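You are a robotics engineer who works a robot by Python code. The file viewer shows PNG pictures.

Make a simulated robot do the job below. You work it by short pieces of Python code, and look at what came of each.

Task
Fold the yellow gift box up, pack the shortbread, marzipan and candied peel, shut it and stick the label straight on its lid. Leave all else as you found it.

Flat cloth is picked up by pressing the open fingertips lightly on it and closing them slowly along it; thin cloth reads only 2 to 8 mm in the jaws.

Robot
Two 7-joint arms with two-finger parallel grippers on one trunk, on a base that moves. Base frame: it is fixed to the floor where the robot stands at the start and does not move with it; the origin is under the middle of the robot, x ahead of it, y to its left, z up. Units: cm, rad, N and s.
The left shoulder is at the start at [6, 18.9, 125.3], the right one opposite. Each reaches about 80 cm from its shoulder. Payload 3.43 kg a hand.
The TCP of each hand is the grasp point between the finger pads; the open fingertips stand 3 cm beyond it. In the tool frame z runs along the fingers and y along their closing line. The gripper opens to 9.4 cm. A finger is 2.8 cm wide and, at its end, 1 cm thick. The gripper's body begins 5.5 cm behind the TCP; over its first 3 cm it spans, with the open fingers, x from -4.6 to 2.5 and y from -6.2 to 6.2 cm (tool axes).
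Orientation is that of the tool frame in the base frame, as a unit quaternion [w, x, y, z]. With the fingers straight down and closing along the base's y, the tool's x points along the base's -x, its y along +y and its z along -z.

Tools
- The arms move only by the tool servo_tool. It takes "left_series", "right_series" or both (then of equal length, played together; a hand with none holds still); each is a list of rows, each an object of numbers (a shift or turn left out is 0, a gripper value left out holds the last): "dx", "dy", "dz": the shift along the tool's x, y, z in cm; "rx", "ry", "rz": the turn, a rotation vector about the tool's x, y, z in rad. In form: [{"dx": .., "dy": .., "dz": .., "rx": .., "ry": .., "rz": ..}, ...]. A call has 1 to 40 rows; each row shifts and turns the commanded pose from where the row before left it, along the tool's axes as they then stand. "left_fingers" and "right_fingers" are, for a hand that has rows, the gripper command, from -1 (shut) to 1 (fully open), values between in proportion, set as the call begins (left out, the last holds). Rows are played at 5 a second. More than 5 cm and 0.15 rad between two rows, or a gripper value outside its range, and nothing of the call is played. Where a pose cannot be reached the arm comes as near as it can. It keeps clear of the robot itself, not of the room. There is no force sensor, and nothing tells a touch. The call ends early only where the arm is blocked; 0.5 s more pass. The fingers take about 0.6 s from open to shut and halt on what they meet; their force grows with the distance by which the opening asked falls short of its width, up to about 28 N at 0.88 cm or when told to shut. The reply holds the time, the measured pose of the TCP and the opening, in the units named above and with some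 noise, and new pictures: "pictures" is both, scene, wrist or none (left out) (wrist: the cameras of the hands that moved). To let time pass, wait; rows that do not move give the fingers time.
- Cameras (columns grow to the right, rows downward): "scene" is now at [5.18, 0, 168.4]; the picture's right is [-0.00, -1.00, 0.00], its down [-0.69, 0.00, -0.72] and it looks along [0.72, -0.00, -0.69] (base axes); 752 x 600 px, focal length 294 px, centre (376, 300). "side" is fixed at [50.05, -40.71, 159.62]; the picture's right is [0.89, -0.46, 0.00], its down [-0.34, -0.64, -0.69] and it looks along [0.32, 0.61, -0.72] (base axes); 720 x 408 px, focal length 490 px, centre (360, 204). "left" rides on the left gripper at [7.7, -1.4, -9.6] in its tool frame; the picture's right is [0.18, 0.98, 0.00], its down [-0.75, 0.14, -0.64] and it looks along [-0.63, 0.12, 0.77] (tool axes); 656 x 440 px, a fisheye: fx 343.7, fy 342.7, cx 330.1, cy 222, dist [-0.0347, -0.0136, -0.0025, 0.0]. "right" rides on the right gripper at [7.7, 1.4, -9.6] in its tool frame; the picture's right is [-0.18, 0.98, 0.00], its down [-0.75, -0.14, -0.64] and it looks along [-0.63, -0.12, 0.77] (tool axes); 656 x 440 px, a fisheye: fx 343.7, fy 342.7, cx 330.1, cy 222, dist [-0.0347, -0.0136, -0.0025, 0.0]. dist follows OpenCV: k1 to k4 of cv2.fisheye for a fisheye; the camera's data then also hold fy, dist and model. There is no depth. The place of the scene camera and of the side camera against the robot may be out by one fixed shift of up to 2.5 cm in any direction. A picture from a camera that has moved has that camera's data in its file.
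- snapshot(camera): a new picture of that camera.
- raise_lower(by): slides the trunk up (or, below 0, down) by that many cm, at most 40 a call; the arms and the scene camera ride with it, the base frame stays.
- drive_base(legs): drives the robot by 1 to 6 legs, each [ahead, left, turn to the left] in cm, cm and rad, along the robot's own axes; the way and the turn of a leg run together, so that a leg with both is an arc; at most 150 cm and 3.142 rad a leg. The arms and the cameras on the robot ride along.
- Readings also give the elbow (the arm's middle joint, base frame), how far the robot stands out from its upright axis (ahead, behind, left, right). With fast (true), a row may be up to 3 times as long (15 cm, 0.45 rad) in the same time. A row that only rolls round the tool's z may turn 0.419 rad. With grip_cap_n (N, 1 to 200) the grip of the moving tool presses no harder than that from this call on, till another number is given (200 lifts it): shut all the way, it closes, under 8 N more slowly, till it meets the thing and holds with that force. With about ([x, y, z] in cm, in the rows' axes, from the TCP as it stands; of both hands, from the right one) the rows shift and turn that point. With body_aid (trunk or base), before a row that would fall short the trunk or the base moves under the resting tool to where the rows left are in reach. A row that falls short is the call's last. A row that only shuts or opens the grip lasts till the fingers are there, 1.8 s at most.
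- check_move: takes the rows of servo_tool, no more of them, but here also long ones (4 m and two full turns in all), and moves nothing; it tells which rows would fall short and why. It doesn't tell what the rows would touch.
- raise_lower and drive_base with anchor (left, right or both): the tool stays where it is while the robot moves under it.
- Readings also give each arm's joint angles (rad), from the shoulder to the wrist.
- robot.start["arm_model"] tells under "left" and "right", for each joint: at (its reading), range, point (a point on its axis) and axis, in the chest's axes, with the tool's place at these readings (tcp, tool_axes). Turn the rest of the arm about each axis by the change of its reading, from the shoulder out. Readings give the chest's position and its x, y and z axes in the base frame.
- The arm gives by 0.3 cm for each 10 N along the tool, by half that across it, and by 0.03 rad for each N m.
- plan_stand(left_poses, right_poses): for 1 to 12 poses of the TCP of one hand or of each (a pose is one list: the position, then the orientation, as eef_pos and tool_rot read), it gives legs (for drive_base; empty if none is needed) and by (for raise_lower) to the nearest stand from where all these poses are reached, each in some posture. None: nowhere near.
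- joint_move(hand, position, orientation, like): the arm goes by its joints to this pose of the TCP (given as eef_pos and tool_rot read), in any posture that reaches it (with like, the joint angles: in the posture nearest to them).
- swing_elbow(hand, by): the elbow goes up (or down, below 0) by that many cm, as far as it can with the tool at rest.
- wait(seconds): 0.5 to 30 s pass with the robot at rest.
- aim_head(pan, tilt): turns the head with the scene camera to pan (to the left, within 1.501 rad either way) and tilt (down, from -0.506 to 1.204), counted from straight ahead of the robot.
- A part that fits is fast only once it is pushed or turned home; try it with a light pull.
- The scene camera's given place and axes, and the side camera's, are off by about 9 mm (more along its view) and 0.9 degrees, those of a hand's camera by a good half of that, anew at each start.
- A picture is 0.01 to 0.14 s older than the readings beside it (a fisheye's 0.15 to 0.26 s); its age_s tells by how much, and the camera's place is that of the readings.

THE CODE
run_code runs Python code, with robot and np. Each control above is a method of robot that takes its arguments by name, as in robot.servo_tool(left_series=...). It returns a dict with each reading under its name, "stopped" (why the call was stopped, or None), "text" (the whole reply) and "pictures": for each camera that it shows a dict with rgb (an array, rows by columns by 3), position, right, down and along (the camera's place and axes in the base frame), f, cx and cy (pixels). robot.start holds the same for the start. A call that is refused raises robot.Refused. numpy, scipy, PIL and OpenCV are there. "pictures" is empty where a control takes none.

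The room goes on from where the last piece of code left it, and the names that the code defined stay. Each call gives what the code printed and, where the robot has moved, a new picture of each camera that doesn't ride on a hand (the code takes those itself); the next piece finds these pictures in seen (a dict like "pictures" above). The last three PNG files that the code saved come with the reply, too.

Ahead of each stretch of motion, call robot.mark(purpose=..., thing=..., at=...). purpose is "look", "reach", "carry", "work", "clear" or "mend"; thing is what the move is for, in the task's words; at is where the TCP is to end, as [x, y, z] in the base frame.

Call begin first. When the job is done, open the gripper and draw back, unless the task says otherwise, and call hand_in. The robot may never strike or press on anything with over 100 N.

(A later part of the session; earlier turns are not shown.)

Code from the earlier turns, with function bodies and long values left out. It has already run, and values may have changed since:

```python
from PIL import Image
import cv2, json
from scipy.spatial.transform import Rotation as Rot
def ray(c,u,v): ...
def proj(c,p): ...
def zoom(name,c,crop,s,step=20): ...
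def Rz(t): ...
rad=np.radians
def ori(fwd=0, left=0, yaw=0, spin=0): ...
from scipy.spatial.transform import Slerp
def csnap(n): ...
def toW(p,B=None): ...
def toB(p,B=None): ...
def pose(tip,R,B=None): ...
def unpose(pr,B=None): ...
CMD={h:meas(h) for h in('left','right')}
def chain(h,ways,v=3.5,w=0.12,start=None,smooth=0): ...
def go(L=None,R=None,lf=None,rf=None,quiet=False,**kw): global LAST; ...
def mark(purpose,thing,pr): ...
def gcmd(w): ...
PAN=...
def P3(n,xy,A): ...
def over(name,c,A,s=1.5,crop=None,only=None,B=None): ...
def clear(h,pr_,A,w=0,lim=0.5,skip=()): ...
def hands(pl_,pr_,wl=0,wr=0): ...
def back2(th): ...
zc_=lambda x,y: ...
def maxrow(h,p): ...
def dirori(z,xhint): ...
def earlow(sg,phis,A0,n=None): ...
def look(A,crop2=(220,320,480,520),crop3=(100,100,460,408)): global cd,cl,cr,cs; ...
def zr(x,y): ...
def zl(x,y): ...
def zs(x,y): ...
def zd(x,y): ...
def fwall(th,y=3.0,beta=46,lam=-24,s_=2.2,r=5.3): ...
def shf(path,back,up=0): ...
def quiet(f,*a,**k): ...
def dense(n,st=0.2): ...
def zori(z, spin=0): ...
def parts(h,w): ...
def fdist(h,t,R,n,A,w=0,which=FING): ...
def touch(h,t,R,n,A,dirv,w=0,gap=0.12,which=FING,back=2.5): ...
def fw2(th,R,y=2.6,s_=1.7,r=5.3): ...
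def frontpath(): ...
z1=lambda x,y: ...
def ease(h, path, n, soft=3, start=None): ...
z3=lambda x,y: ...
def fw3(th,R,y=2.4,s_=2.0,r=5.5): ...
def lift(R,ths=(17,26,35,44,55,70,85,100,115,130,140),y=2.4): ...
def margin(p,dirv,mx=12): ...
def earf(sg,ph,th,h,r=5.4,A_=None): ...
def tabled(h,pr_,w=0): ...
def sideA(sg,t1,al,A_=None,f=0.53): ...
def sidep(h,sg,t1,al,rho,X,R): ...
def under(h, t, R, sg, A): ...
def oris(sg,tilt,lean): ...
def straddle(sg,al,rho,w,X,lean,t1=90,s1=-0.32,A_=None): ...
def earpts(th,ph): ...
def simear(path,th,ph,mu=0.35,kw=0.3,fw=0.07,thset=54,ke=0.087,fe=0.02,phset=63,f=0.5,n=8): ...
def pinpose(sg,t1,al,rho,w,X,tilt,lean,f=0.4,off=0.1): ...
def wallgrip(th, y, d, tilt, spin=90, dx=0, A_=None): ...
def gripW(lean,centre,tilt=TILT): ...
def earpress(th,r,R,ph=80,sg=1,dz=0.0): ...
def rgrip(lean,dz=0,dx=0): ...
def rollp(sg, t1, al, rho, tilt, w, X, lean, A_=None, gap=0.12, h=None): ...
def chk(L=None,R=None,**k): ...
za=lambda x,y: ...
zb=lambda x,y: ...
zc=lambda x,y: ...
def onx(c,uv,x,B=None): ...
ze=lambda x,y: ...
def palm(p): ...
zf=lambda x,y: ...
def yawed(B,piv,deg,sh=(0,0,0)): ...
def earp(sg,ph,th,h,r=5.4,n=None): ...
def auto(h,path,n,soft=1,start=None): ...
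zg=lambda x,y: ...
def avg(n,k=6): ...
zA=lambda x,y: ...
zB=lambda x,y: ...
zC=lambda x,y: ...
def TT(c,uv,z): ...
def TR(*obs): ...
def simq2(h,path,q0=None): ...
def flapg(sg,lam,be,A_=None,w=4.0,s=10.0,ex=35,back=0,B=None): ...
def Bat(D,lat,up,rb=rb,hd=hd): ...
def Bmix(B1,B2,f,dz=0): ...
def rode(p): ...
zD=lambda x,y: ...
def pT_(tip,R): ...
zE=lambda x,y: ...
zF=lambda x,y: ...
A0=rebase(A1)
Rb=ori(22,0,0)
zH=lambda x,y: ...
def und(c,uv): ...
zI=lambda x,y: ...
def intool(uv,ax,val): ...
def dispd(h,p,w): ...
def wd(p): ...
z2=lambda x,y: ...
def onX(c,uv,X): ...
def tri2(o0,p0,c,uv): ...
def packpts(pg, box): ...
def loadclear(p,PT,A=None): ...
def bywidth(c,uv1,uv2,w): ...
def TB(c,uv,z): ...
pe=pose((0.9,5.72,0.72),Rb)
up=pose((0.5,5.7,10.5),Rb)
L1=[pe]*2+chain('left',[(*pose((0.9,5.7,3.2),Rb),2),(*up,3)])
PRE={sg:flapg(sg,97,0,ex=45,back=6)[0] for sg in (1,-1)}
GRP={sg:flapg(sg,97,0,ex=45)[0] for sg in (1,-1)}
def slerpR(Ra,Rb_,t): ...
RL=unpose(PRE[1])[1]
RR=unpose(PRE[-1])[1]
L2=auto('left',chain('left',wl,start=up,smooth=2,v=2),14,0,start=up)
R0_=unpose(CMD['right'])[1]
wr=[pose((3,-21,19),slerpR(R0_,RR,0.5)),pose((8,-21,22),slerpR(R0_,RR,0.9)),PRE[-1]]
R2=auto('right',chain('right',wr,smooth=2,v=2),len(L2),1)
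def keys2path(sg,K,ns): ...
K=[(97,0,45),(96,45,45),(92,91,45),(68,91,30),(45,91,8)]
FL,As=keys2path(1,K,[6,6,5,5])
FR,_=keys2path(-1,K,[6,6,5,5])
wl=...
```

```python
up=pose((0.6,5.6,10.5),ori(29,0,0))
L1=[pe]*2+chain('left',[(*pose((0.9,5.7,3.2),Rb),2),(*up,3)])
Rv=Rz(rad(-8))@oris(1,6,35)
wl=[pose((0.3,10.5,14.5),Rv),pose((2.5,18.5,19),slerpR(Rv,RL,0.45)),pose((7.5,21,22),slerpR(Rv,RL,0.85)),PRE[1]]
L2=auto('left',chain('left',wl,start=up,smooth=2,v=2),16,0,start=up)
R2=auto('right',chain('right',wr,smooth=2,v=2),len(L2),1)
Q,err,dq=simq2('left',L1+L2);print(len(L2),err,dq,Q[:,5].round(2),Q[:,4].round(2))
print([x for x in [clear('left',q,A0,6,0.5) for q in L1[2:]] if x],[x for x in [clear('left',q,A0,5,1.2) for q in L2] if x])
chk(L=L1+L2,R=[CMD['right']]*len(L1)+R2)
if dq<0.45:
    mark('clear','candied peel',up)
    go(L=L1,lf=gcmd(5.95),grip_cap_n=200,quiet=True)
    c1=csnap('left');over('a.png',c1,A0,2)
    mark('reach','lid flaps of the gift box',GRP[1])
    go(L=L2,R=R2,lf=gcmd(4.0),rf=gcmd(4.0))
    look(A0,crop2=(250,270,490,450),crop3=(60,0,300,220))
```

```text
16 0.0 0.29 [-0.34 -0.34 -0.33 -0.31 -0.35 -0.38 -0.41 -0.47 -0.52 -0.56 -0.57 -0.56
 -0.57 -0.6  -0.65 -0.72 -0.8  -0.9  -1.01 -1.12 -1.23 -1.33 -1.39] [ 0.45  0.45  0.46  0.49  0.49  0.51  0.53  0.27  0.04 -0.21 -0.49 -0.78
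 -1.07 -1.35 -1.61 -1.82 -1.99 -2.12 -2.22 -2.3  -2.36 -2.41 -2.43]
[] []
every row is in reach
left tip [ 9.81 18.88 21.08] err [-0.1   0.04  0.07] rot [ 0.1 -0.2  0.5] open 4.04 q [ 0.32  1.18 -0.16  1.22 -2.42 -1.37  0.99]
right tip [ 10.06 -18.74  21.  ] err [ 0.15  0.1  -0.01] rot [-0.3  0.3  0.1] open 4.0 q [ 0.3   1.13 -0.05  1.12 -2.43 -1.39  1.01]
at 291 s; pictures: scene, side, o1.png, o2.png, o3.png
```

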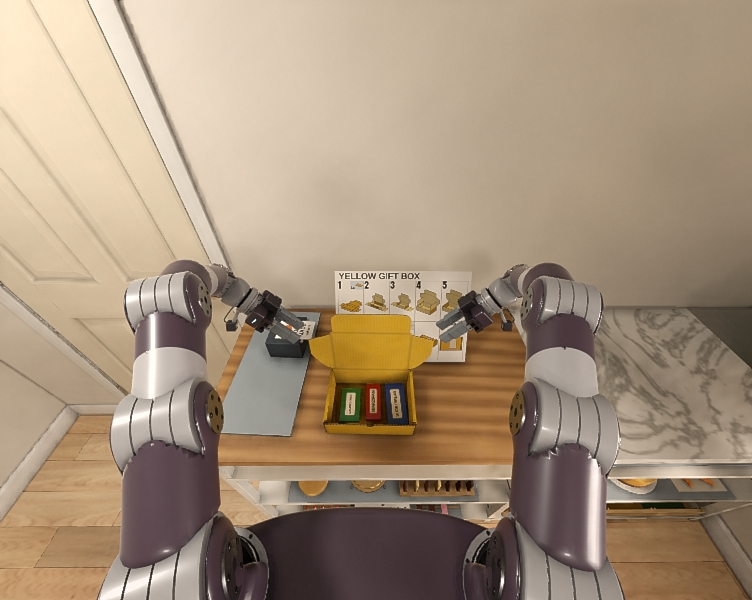

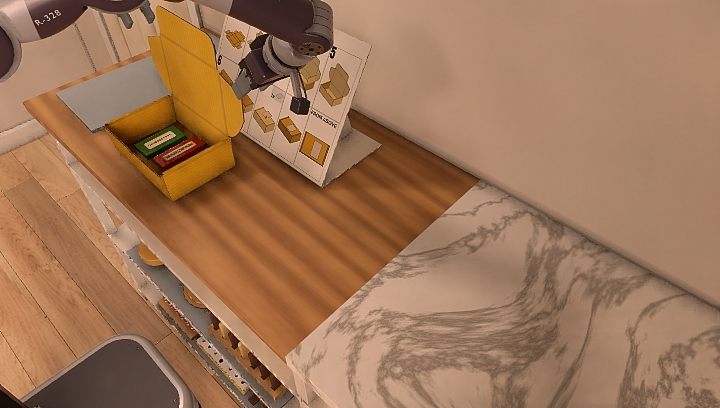

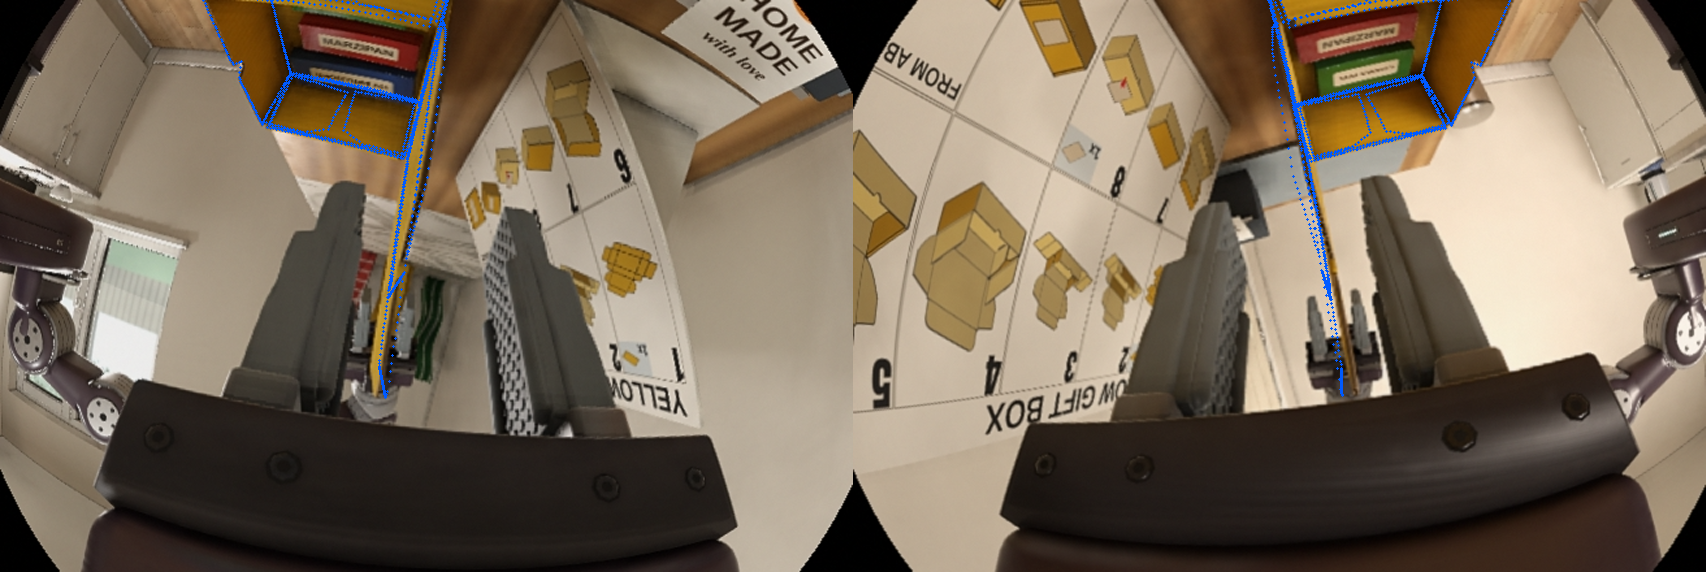

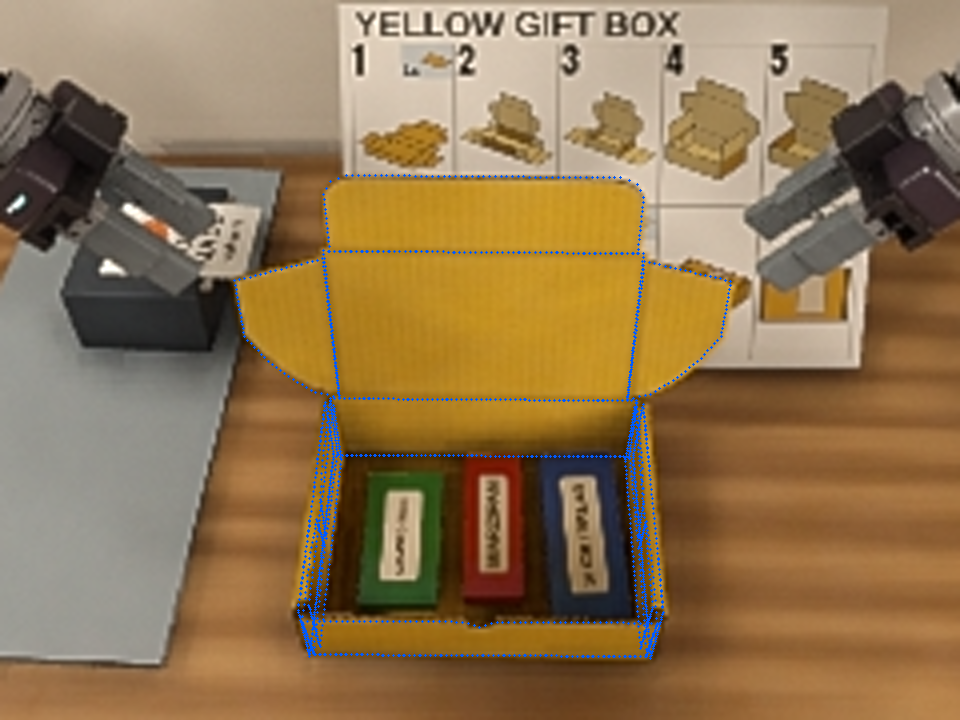

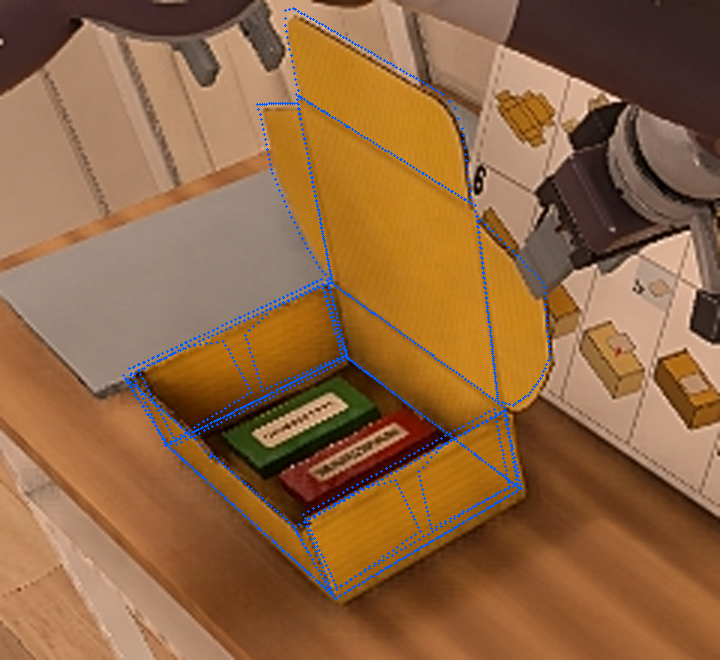

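```python
cl=avg('left',4);cr=avg('right',4);sc=avg('scene',4);CLP=cl;CRP=cr;SCP=sc
zoom('a.png',cl,(300,0,656,240),4)
zoom('b.png',cr,(0,0,400,330),3.4)
zoom('c.png',sc,(325,265,475,370),9,10)
```

```text
at 291 s; pictures: a.png, b.png, c.png
```

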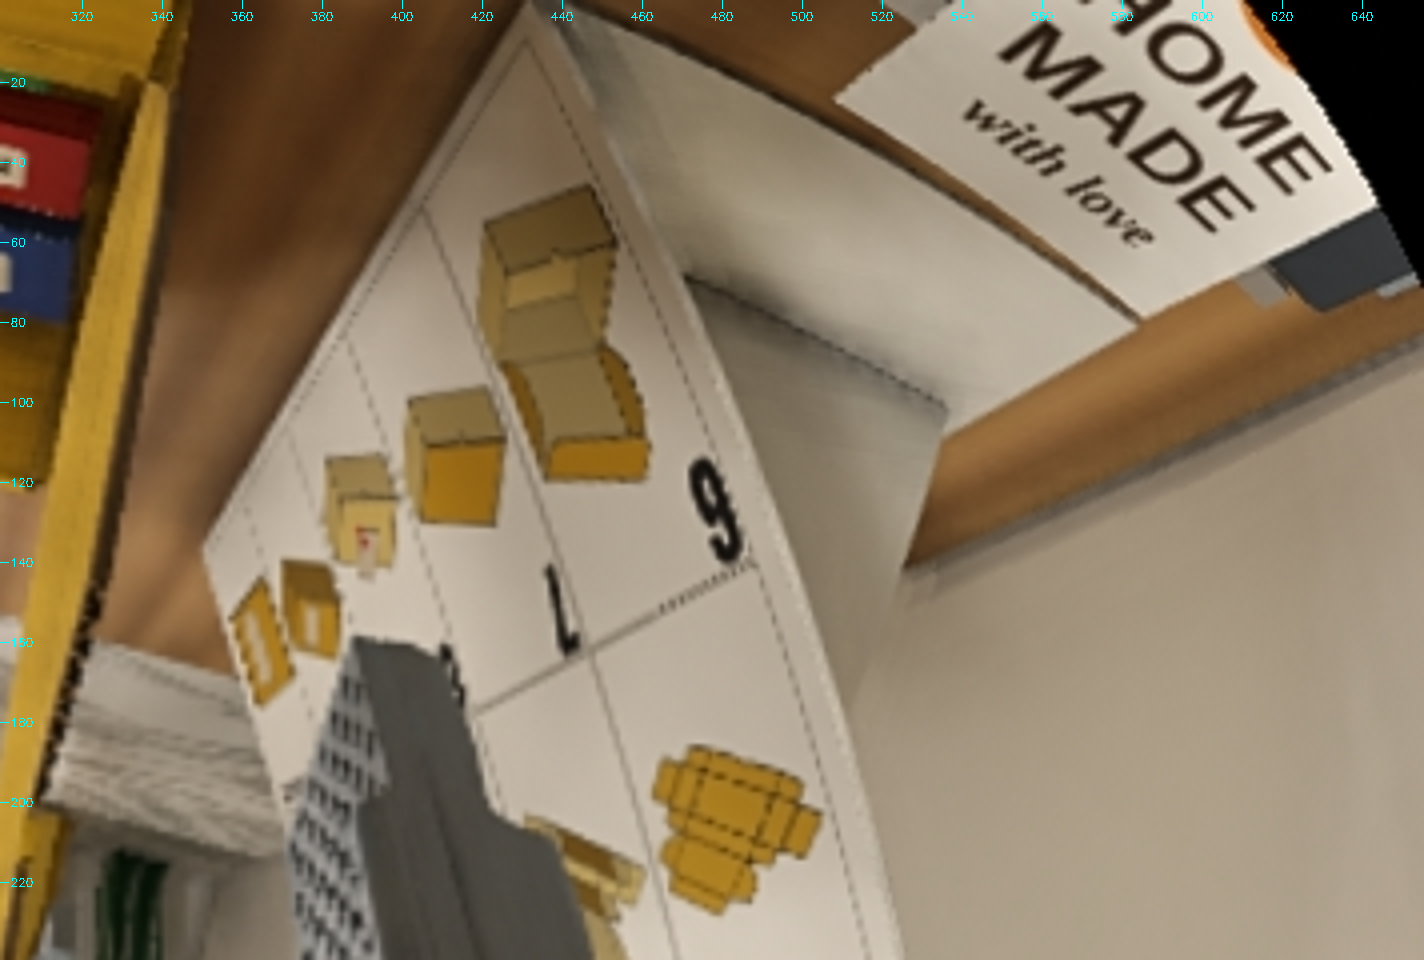

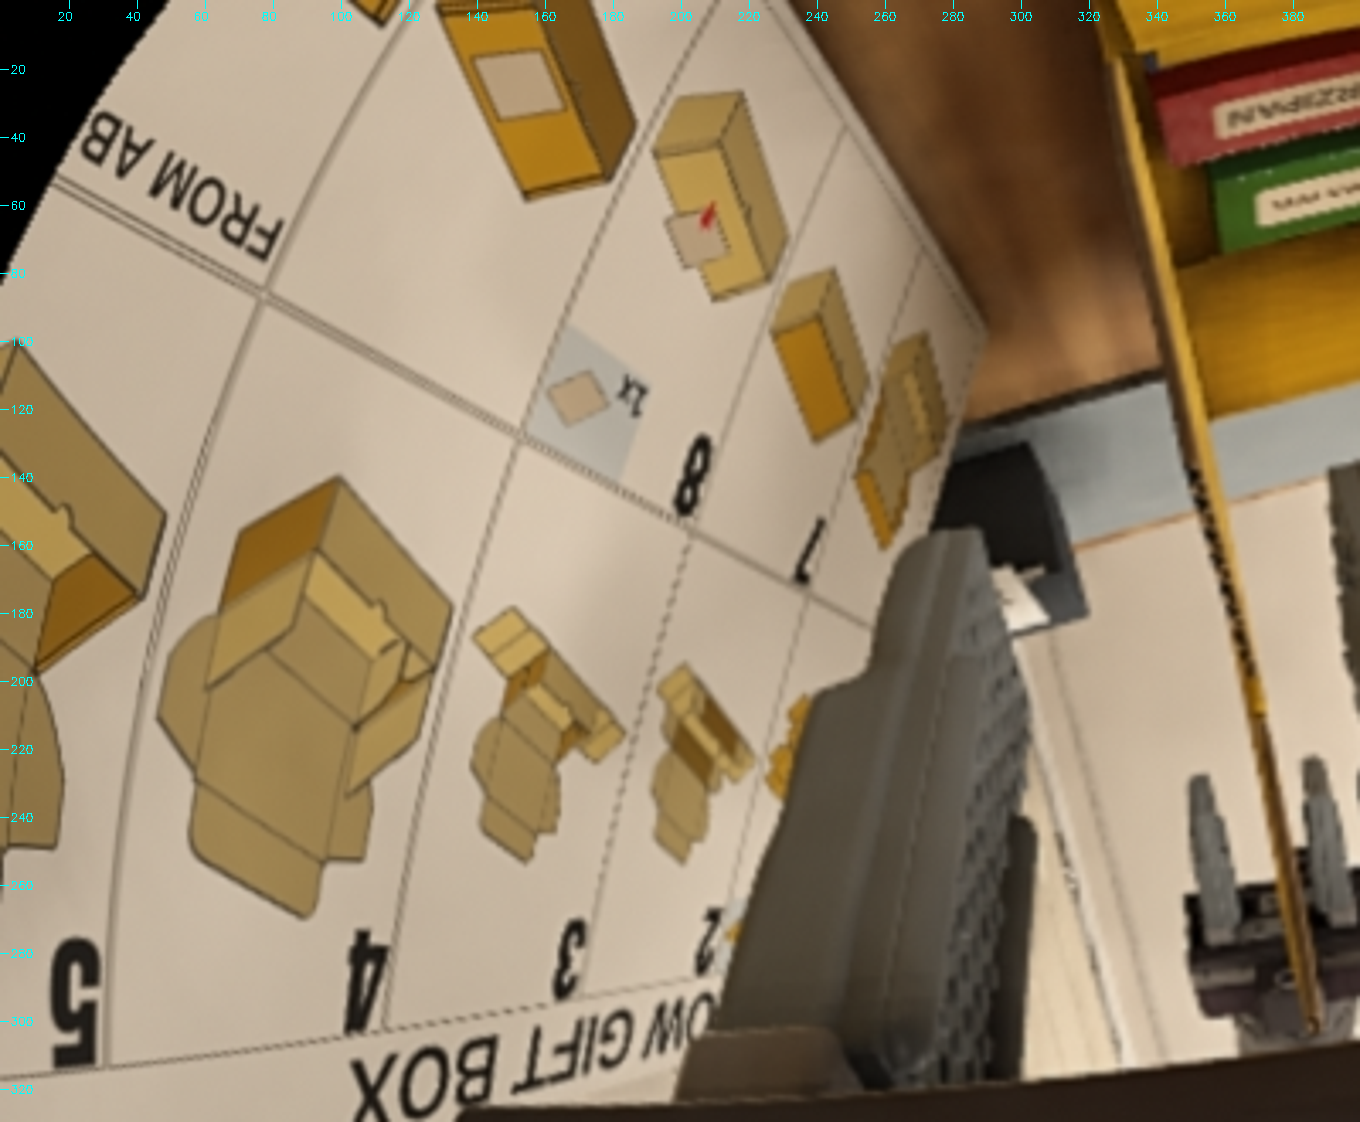

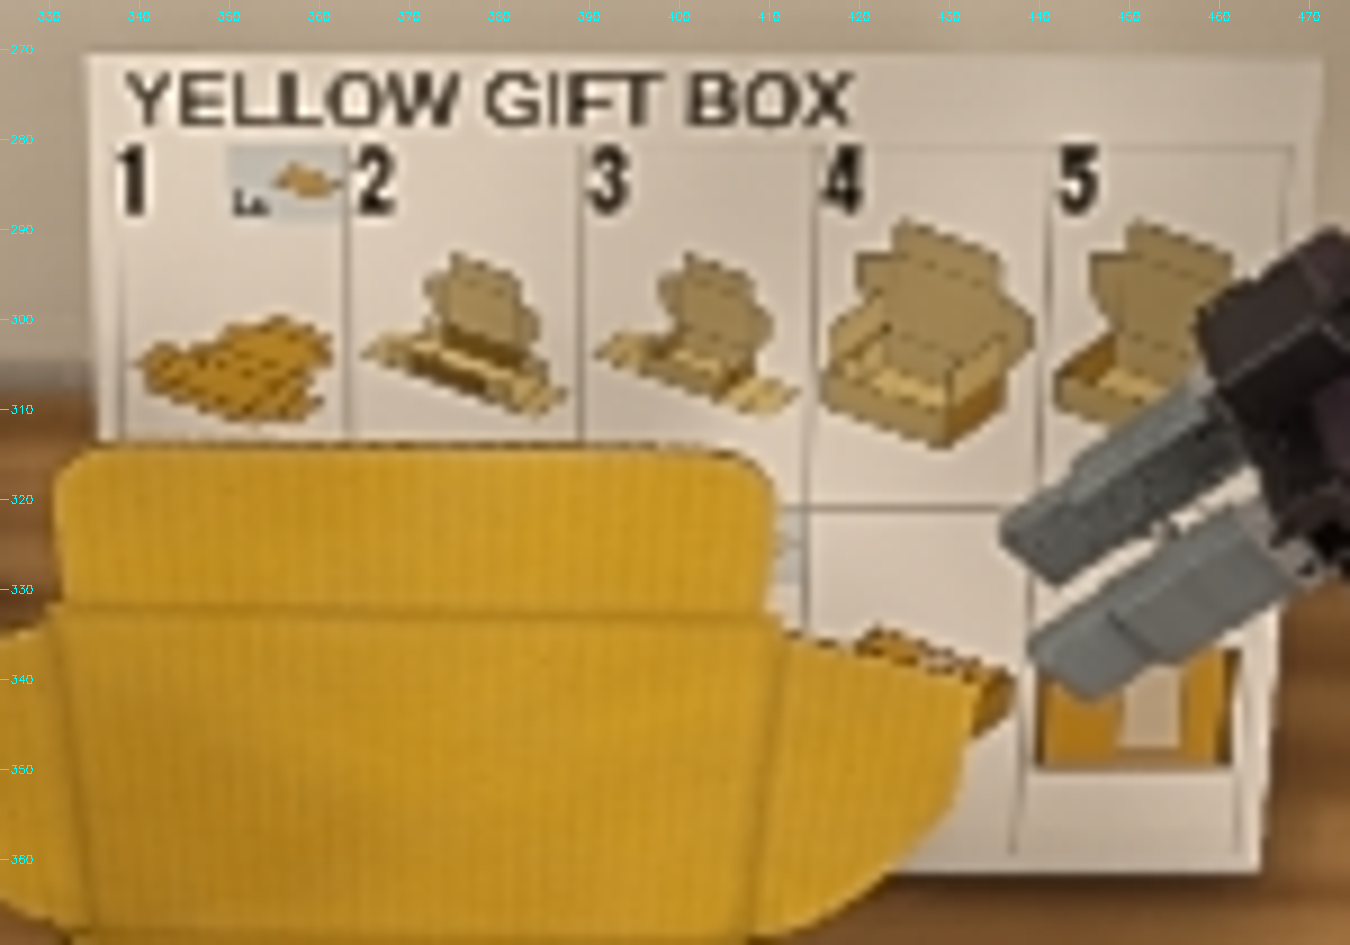

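```python
a=over(None,cl,A0,3.2,(220,0,420,330));b=over(None,cr,A0,3.2,(270,0,470,330))
a0=cv2.resize(cl['rgb'][0:330,260:380].astype(np.uint8),None,fx=3.2,fy=3.2,interpolation=cv2.INTER_CUBIC);b0=cv2.resize(cr['rgb'][0:330,300:420].astype(np.uint8),None,fx=3.2,fy=3.2,interpolation=cv2.INTER_CUBIC)
Image.fromarray(np.hstack([a,a0,b,b0])).save('a.png')
for c,n,sg in ((cl,'flapL',1),(cr,'flapR',-1)):
    for xy in [(26.6,16.8),(21.2,16.8),(17,14.1),(28.7,10.7)]:
        print(n,xy,proj(c,toW(P3(n,(xy[0],sg*xy[1]),A0))).round(1))
```

```text
flapL (26.6, 16.8) [328.2 136.4]
flapL (21.2, 16.8) [341.1  45.6]
flapL (17, 14.1) [341.7  19.2]
flapL (28.7, 10.7) [312.3 198.2]
flapR (26.6, 16.8) [338.1 135.1]
flapR (21.2, 16.8) [322.8  46.3]
flapR (17, 14.1) [322.5  20.6]
flapR (28.7, 10.7) [358.4 196.9]
at 291 s; pictures: none, as the robot has not moved
```

View a.png

```text
The path a.png is not an absolute path, it should start with `/`. Maybe you meant /a.png?
```

```python
Image.fromarray(np.hstack([a,a0])).save('f1.png');Image.fromarray(np.hstack([b,b0])).save('f2.png')
```

```text
at 291 s; pictures: f1.png, f2.png
```

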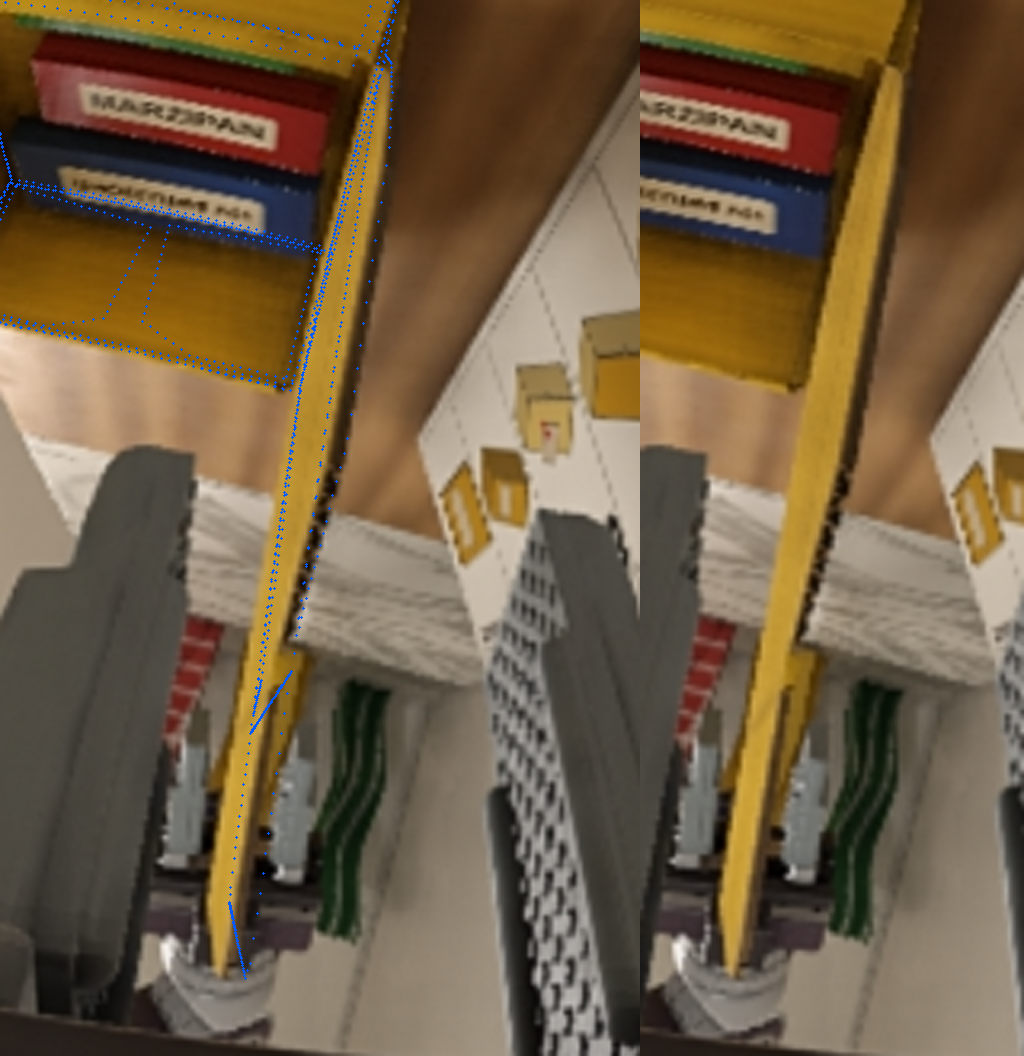

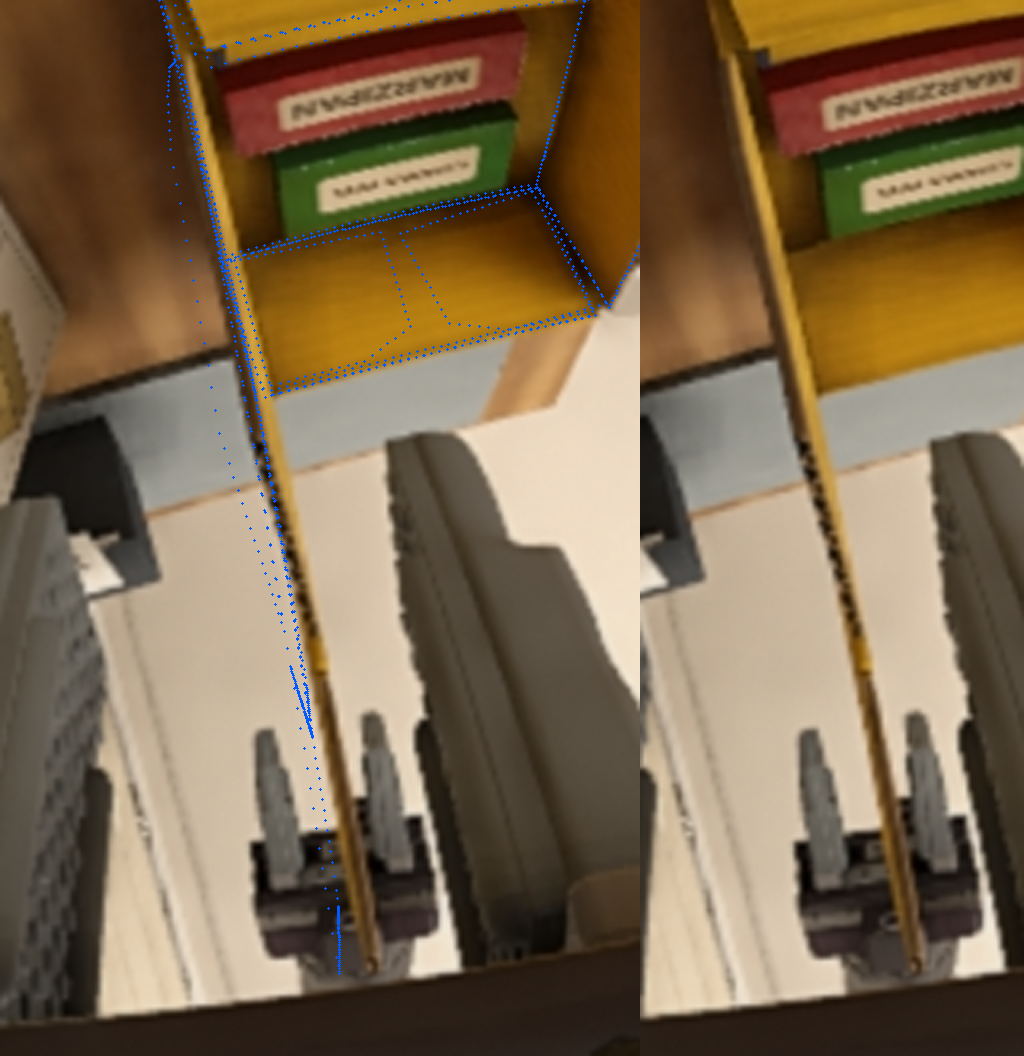

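```python
A0['lid']=180-96.4-A0['back'];A0['flapR']=1.0;A0['flapL']=0.5
def fg(sg,lam,be,ex,back=0): return flapg(sg,lam,be,w=4.85,s=10.85,ex=ex,back=back-1.2)
GRP={1:fg(1,96.4,0.5,45)[0],-1:fg(-1,96.4,1.0,45)[0]}
mark('reach','lid flaps of the gift box',GRP[1])
go(L=chain('left',[(*GRP[1],4)]),R=chain('right',[(*GRP[-1],4)]),lf=gcmd(2.6),rf=gcmd(2.6))
go(L=[GRP[1]]*3,R=[GRP[-1]]*3,lf=-1,rf=-1,grip_cap_n=14)
look(A0,crop2=(250,270,490,450),crop3=(60,0,300,220))
```

```text
left tip [ 9.17 14.56 16.83] err [-0.08 -0.05  0.01] rot [-0.1 -0.2  0.3] open 2.54 q [ 0.24  1.17 -0.09  1.31 -2.34 -1.21  0.92]
right tip [  9.35 -14.4   16.73] err [ 0.14  0.21 -0.09] rot [-0.2  0.2  0.1] open 2.55 q [ 0.24  1.11  0.03  1.22 -2.35 -1.22  0.94]
left tip [ 9.23 14.66 16.85] err [-0.02  0.06  0.03] rot [-0.1 -0.1  0.4] open 0.23 q [ 0.25  1.17 -0.09  1.31 -2.34 -1.22  0.92]
right tip [  9.35 -14.48  16.9 ] err [0.13 0.13 0.08] rot [-0.1  0.4  0.3] open 0.25 q [ 0.24  1.12  0.02  1.22 -2.35 -1.23  0.95]
at 294 s; pictures: scene, side, o1.png, o2.png, o3.png
```

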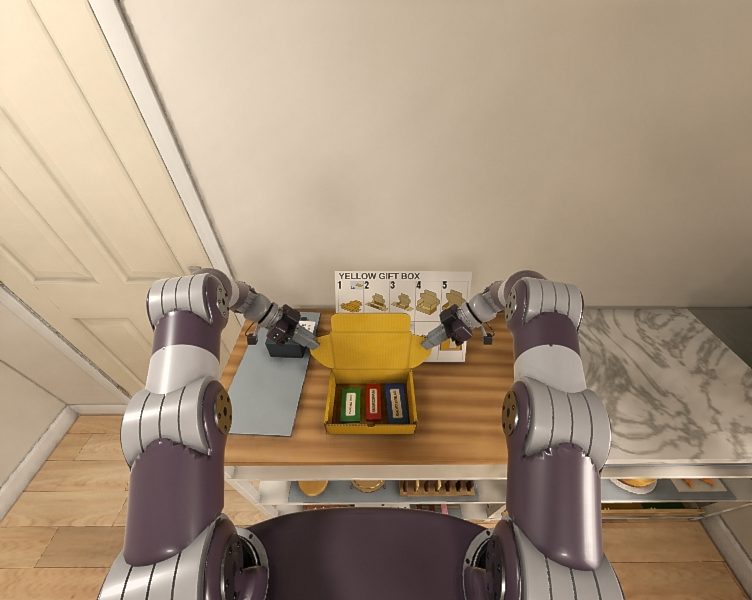

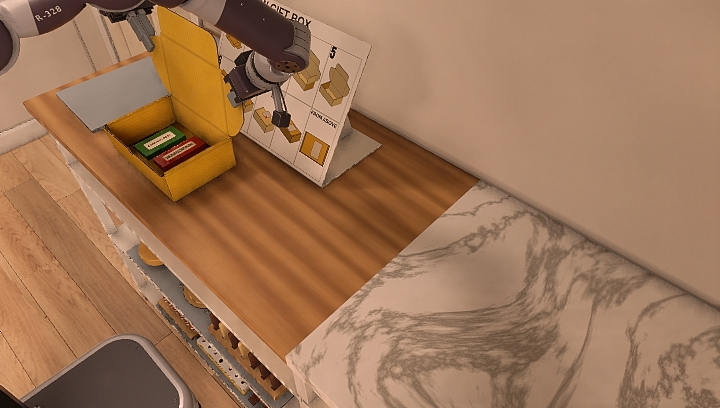

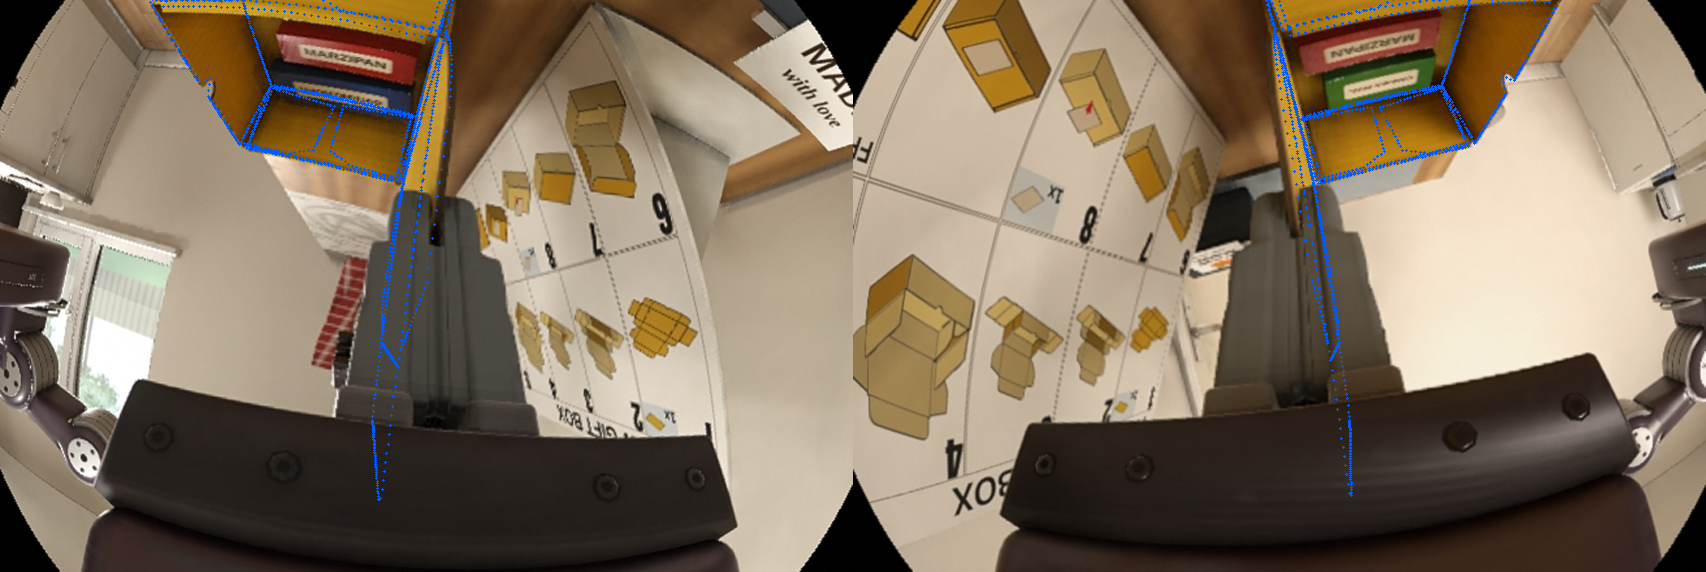

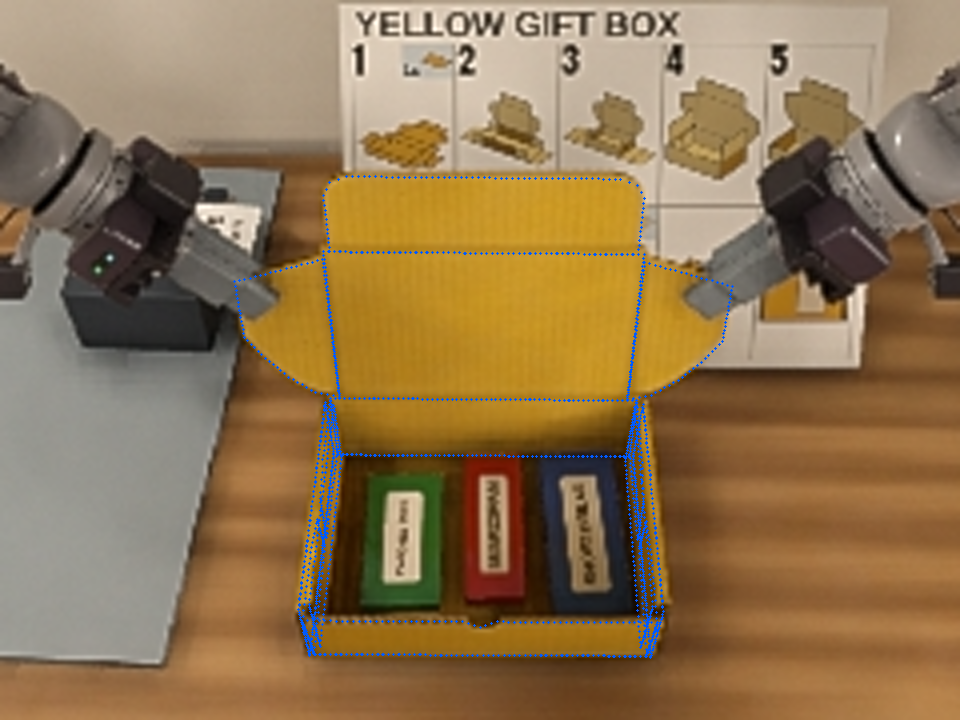

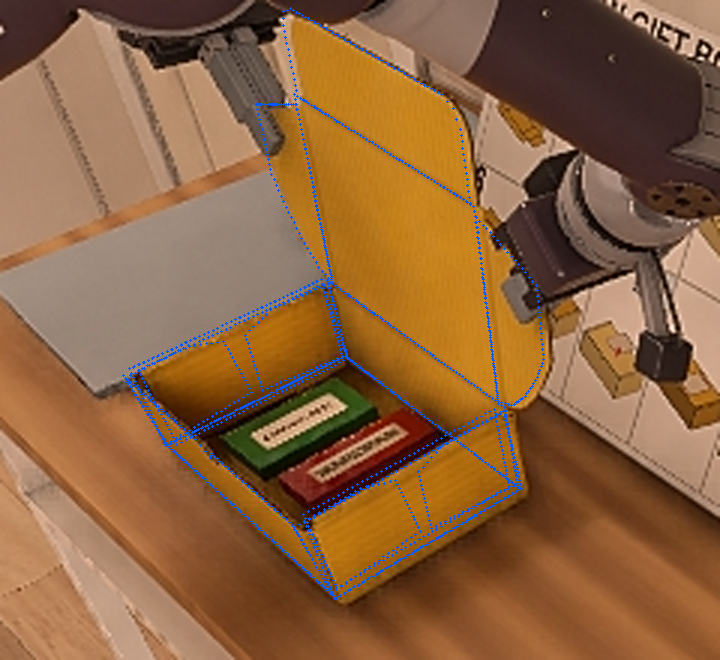

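```python
def track(c0,c1,pts,win=13):
    # pts: list of BOX points; returns displacement on the horizontal plane of each
    g0=cv2.resize(cv2.cvtColor(c0['rgb'].astype(np.uint8),cv2.COLOR_RGB2GRAY),None,fx=3,fy=3,interpolation=cv2.INTER_CUBIC);g1=cv2.resize(cv2.cvtColor(c1['rgb'].astype(np.uint8),cv2.COLOR_RGB2GRAY),None,fx=3,fy=3,interpolation=cv2.INTER_CUBIC)
    out=[]
    for p in pts:
        W=toW(p);u0=proj(c0,W);u1=proj(c1,W)
        a=np.float32([[(u0+.5)*3-.5]]);b=np.float32([[(u1+.5)*3-.5]])
        b,st,e=cv2.calcOpticalFlowPyrLK(g0,g1,a,b.copy(),winSize=(win*3,win*3),maxLevel=1,flags=cv2.OPTFLOW_USE_INITIAL_FLOW)
        uv=(b[0,0]+.5)/3-.5;o,d=ray(c1,*uv);q=toB(o+d*(W[2]-o[2])/d[2]);out.append((q-np.array(p))[:2].round(2))
    return out
sc=avg('scene',4)
pts=[(-7.7,11.6,0),(-7.7,-11.6,0),(-8.2,0,6.5),(-2,5.7,1.5),(3,5.7,1.5),(-1.5,-0.5,1.5),(4,-0.5,1.5),(4.5,-7,1.5),(-3,-7,1.5),(7.8,11.5,7),(7.8,-11.5,7)]
for p,d in zip(pts,track(SCP,sc,pts)): print(p,d)
print('static',track(SCP,sc,[(-8,21.3,0.3),(17,23,0.3),(18,31,0.3),(15.5,-31,0)]))
```

```text
(-7.7, 11.6, 0) [-0.17 -0.19]
(-7.7, -11.6, 0) [ 0.2 -0.3]
(-8.2, 0, 6.5) [-0.01 -0.23]
(-2, 5.7, 1.5) [-0.19 -0.09]
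(3, 5.7, 1.5) [-0.07 -0.04]
(-1.5, -0.5, 1.5) [-0.06 -0.04]
(4, -0.5, 1.5) [-0.03 -0.  ]
(4.5, -7, 1.5) [ 0.03 -0.02]
(-3, -7, 1.5) [ 0.06 -0.1 ]
(7.8, 11.5, 7) [-0.17  0.11]
(7.8, -11.5, 7) [0.17 0.01]
static [array([-0.01, -0.03]), array([0.28, 0.  ]), array([-0.02, -0.22]), array([-0.,  0.])]
at 294 s; pictures: none, as the robot has not moved
```

```python
def prof(n,soft=2):
    w=np.minimum(1,np.minimum(np.arange(1,n+1)/(soft+1),np.arange(n,0,-1)/2));return np.cumsum(w)/w.sum()
u=prof(14,1)
ks=[(96.4-5.4*t**2,0.7+(91-0.7)*t,45) for t in u]
FL=[fg(1,*k)[0] for k in ks];FR=[fg(-1,*k)[0] for k in ks]
print(maxrow('left',FL) if 'maxrow' in globals() else '');chk(L=FL,R=FR)
print([x for x in [clear('left',p,fg(1,*k)[1],0.3,0.8,skip=('flapL',)) for p,k in zip(FL,ks)] if x])
mark('work','lid flaps of the gift box',FL[-1])
go(L=FL,R=FR)
A1=fg(1,*ks[-1])[1]
look(A1,crop2=(250,270,490,450),crop3=(60,0,300,220))
```

```text
(np.float64(0.81), np.float64(0.122))
every row is in reach
[]
left tip [ 4.16 10.68 16.99] err [-0.08  0.05  0.03] rot [ 0.1 -0.2  0.4] open 0.23 q [-0.31  0.47  0.5   2.07  0.38 -0.68 -0.06]
right tip [  4.46 -10.51  16.92] err [ 0.22  0.12 -0.03] rot [-0.1  0.1 -0.2] open 0.27 q [-0.31  0.36  0.67  1.95  0.4  -0.61 -0.09]
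at 297 s; pictures: scene, side, o1.png, o2.png, o3.png
```

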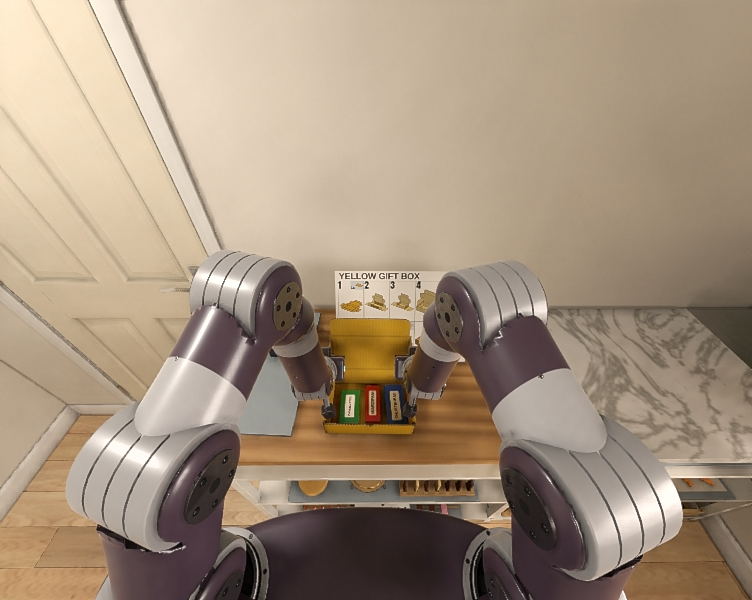

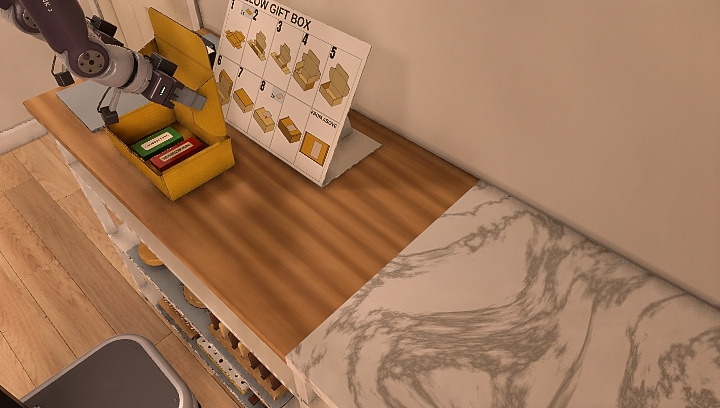

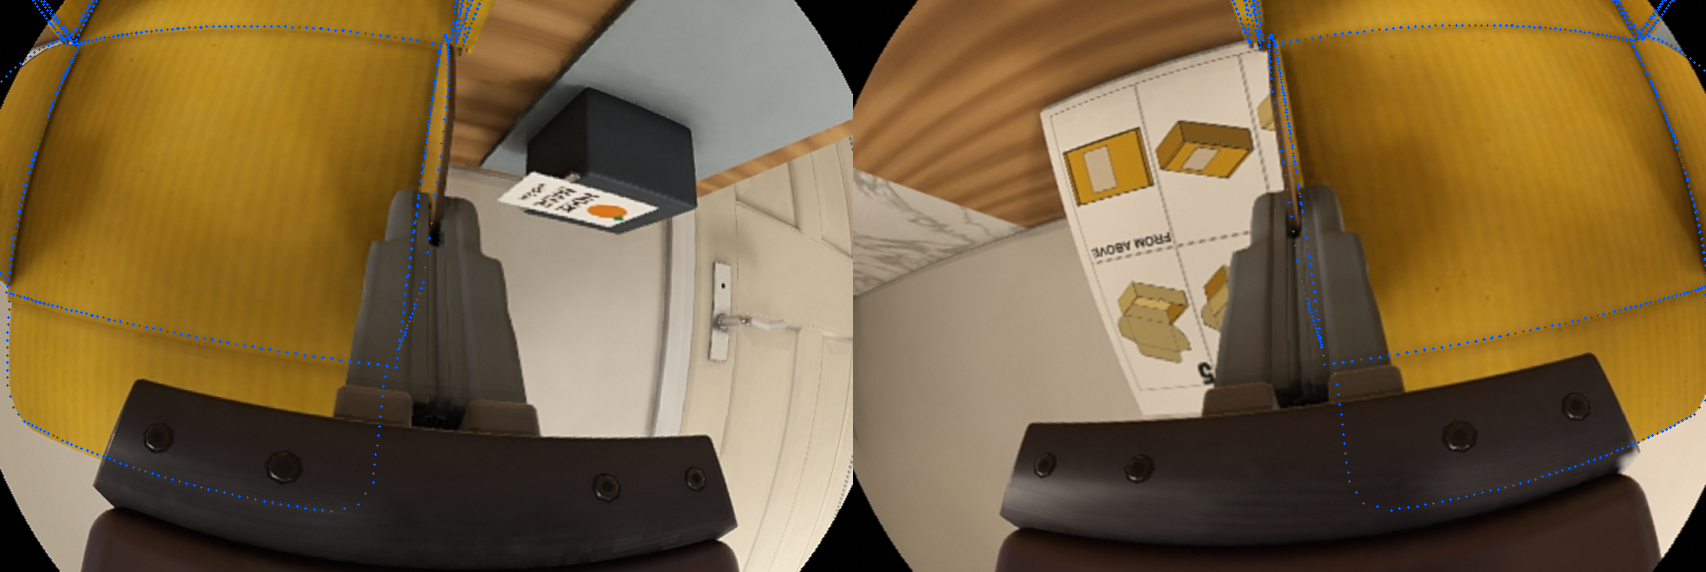

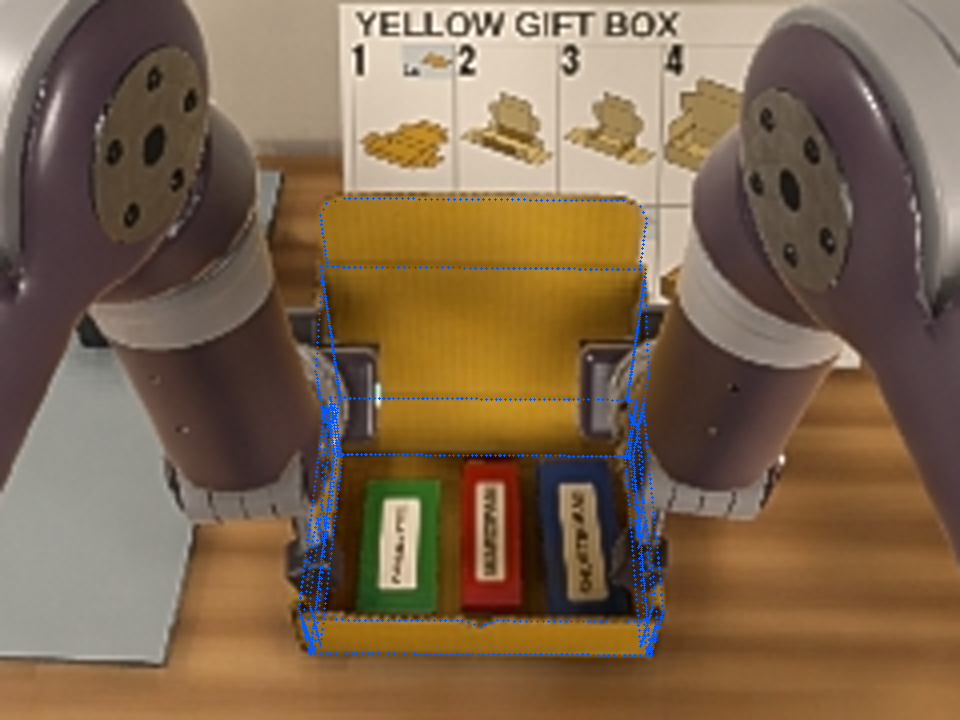

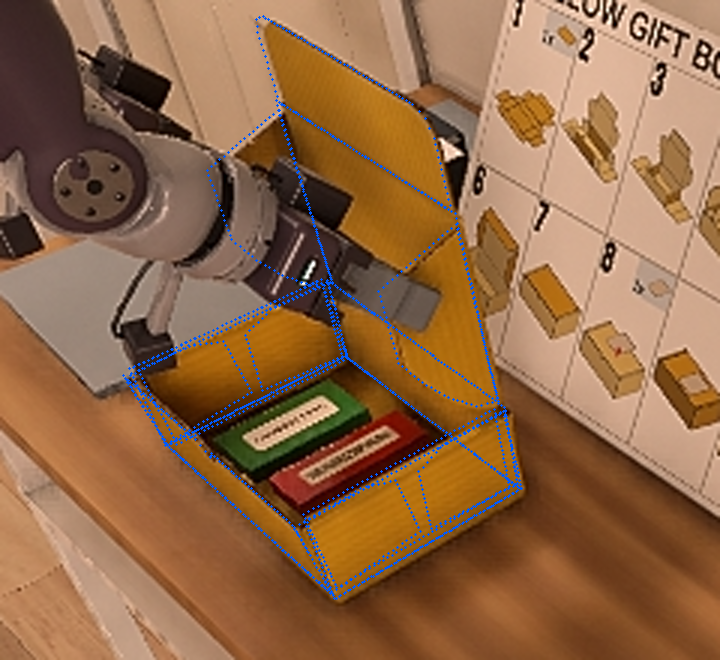

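```python
sc1=avg('scene',4);sd1=avg('side',4)
for p,d in zip(pts,track(SCP,sc1,pts)): print(p,d)
cr_=(315,360,430,445)
g=np.clip((sc1['rgb']/255)**0.65*255,0,255);zoom('f1.png',dict(rgb=g),cr_,11,10)
g=np.clip((sd1['rgb']/255)**0.6*255,0,255);zoom('f2.png',dict(rgb=g),(100,90,250,210),8,10)
g=np.clip((SCP['rgb']/255)**0.65*255,0,255);zoom('f3.png',dict(rgb=g),cr_,11,10)
```

```text
(-7.7, 11.6, 0) [-0.16  0.06]
(-7.7, -11.6, 0) [0.05 0.09]
(-8.2, 0, 6.5) [0.12 0.06]
(-2, 5.7, 1.5) [-0.72  0.15]
(3, 5.7, 1.5) [-0.62  0.17]
(-1.5, -0.5, 1.5) [-0.7   0.23]
(4, -0.5, 1.5) [-0.64  0.25]
(4.5, -7, 1.5) [-0.67  0.19]
(-3, -7, 1.5) [-0.57  0.16]
(7.8, 11.5, 7) [18.72  6.56]
(7.8, -11.5, 7) [ 9.29 -0.16]
at 297 s; pictures: f1.png, f2.png, f3.png
```

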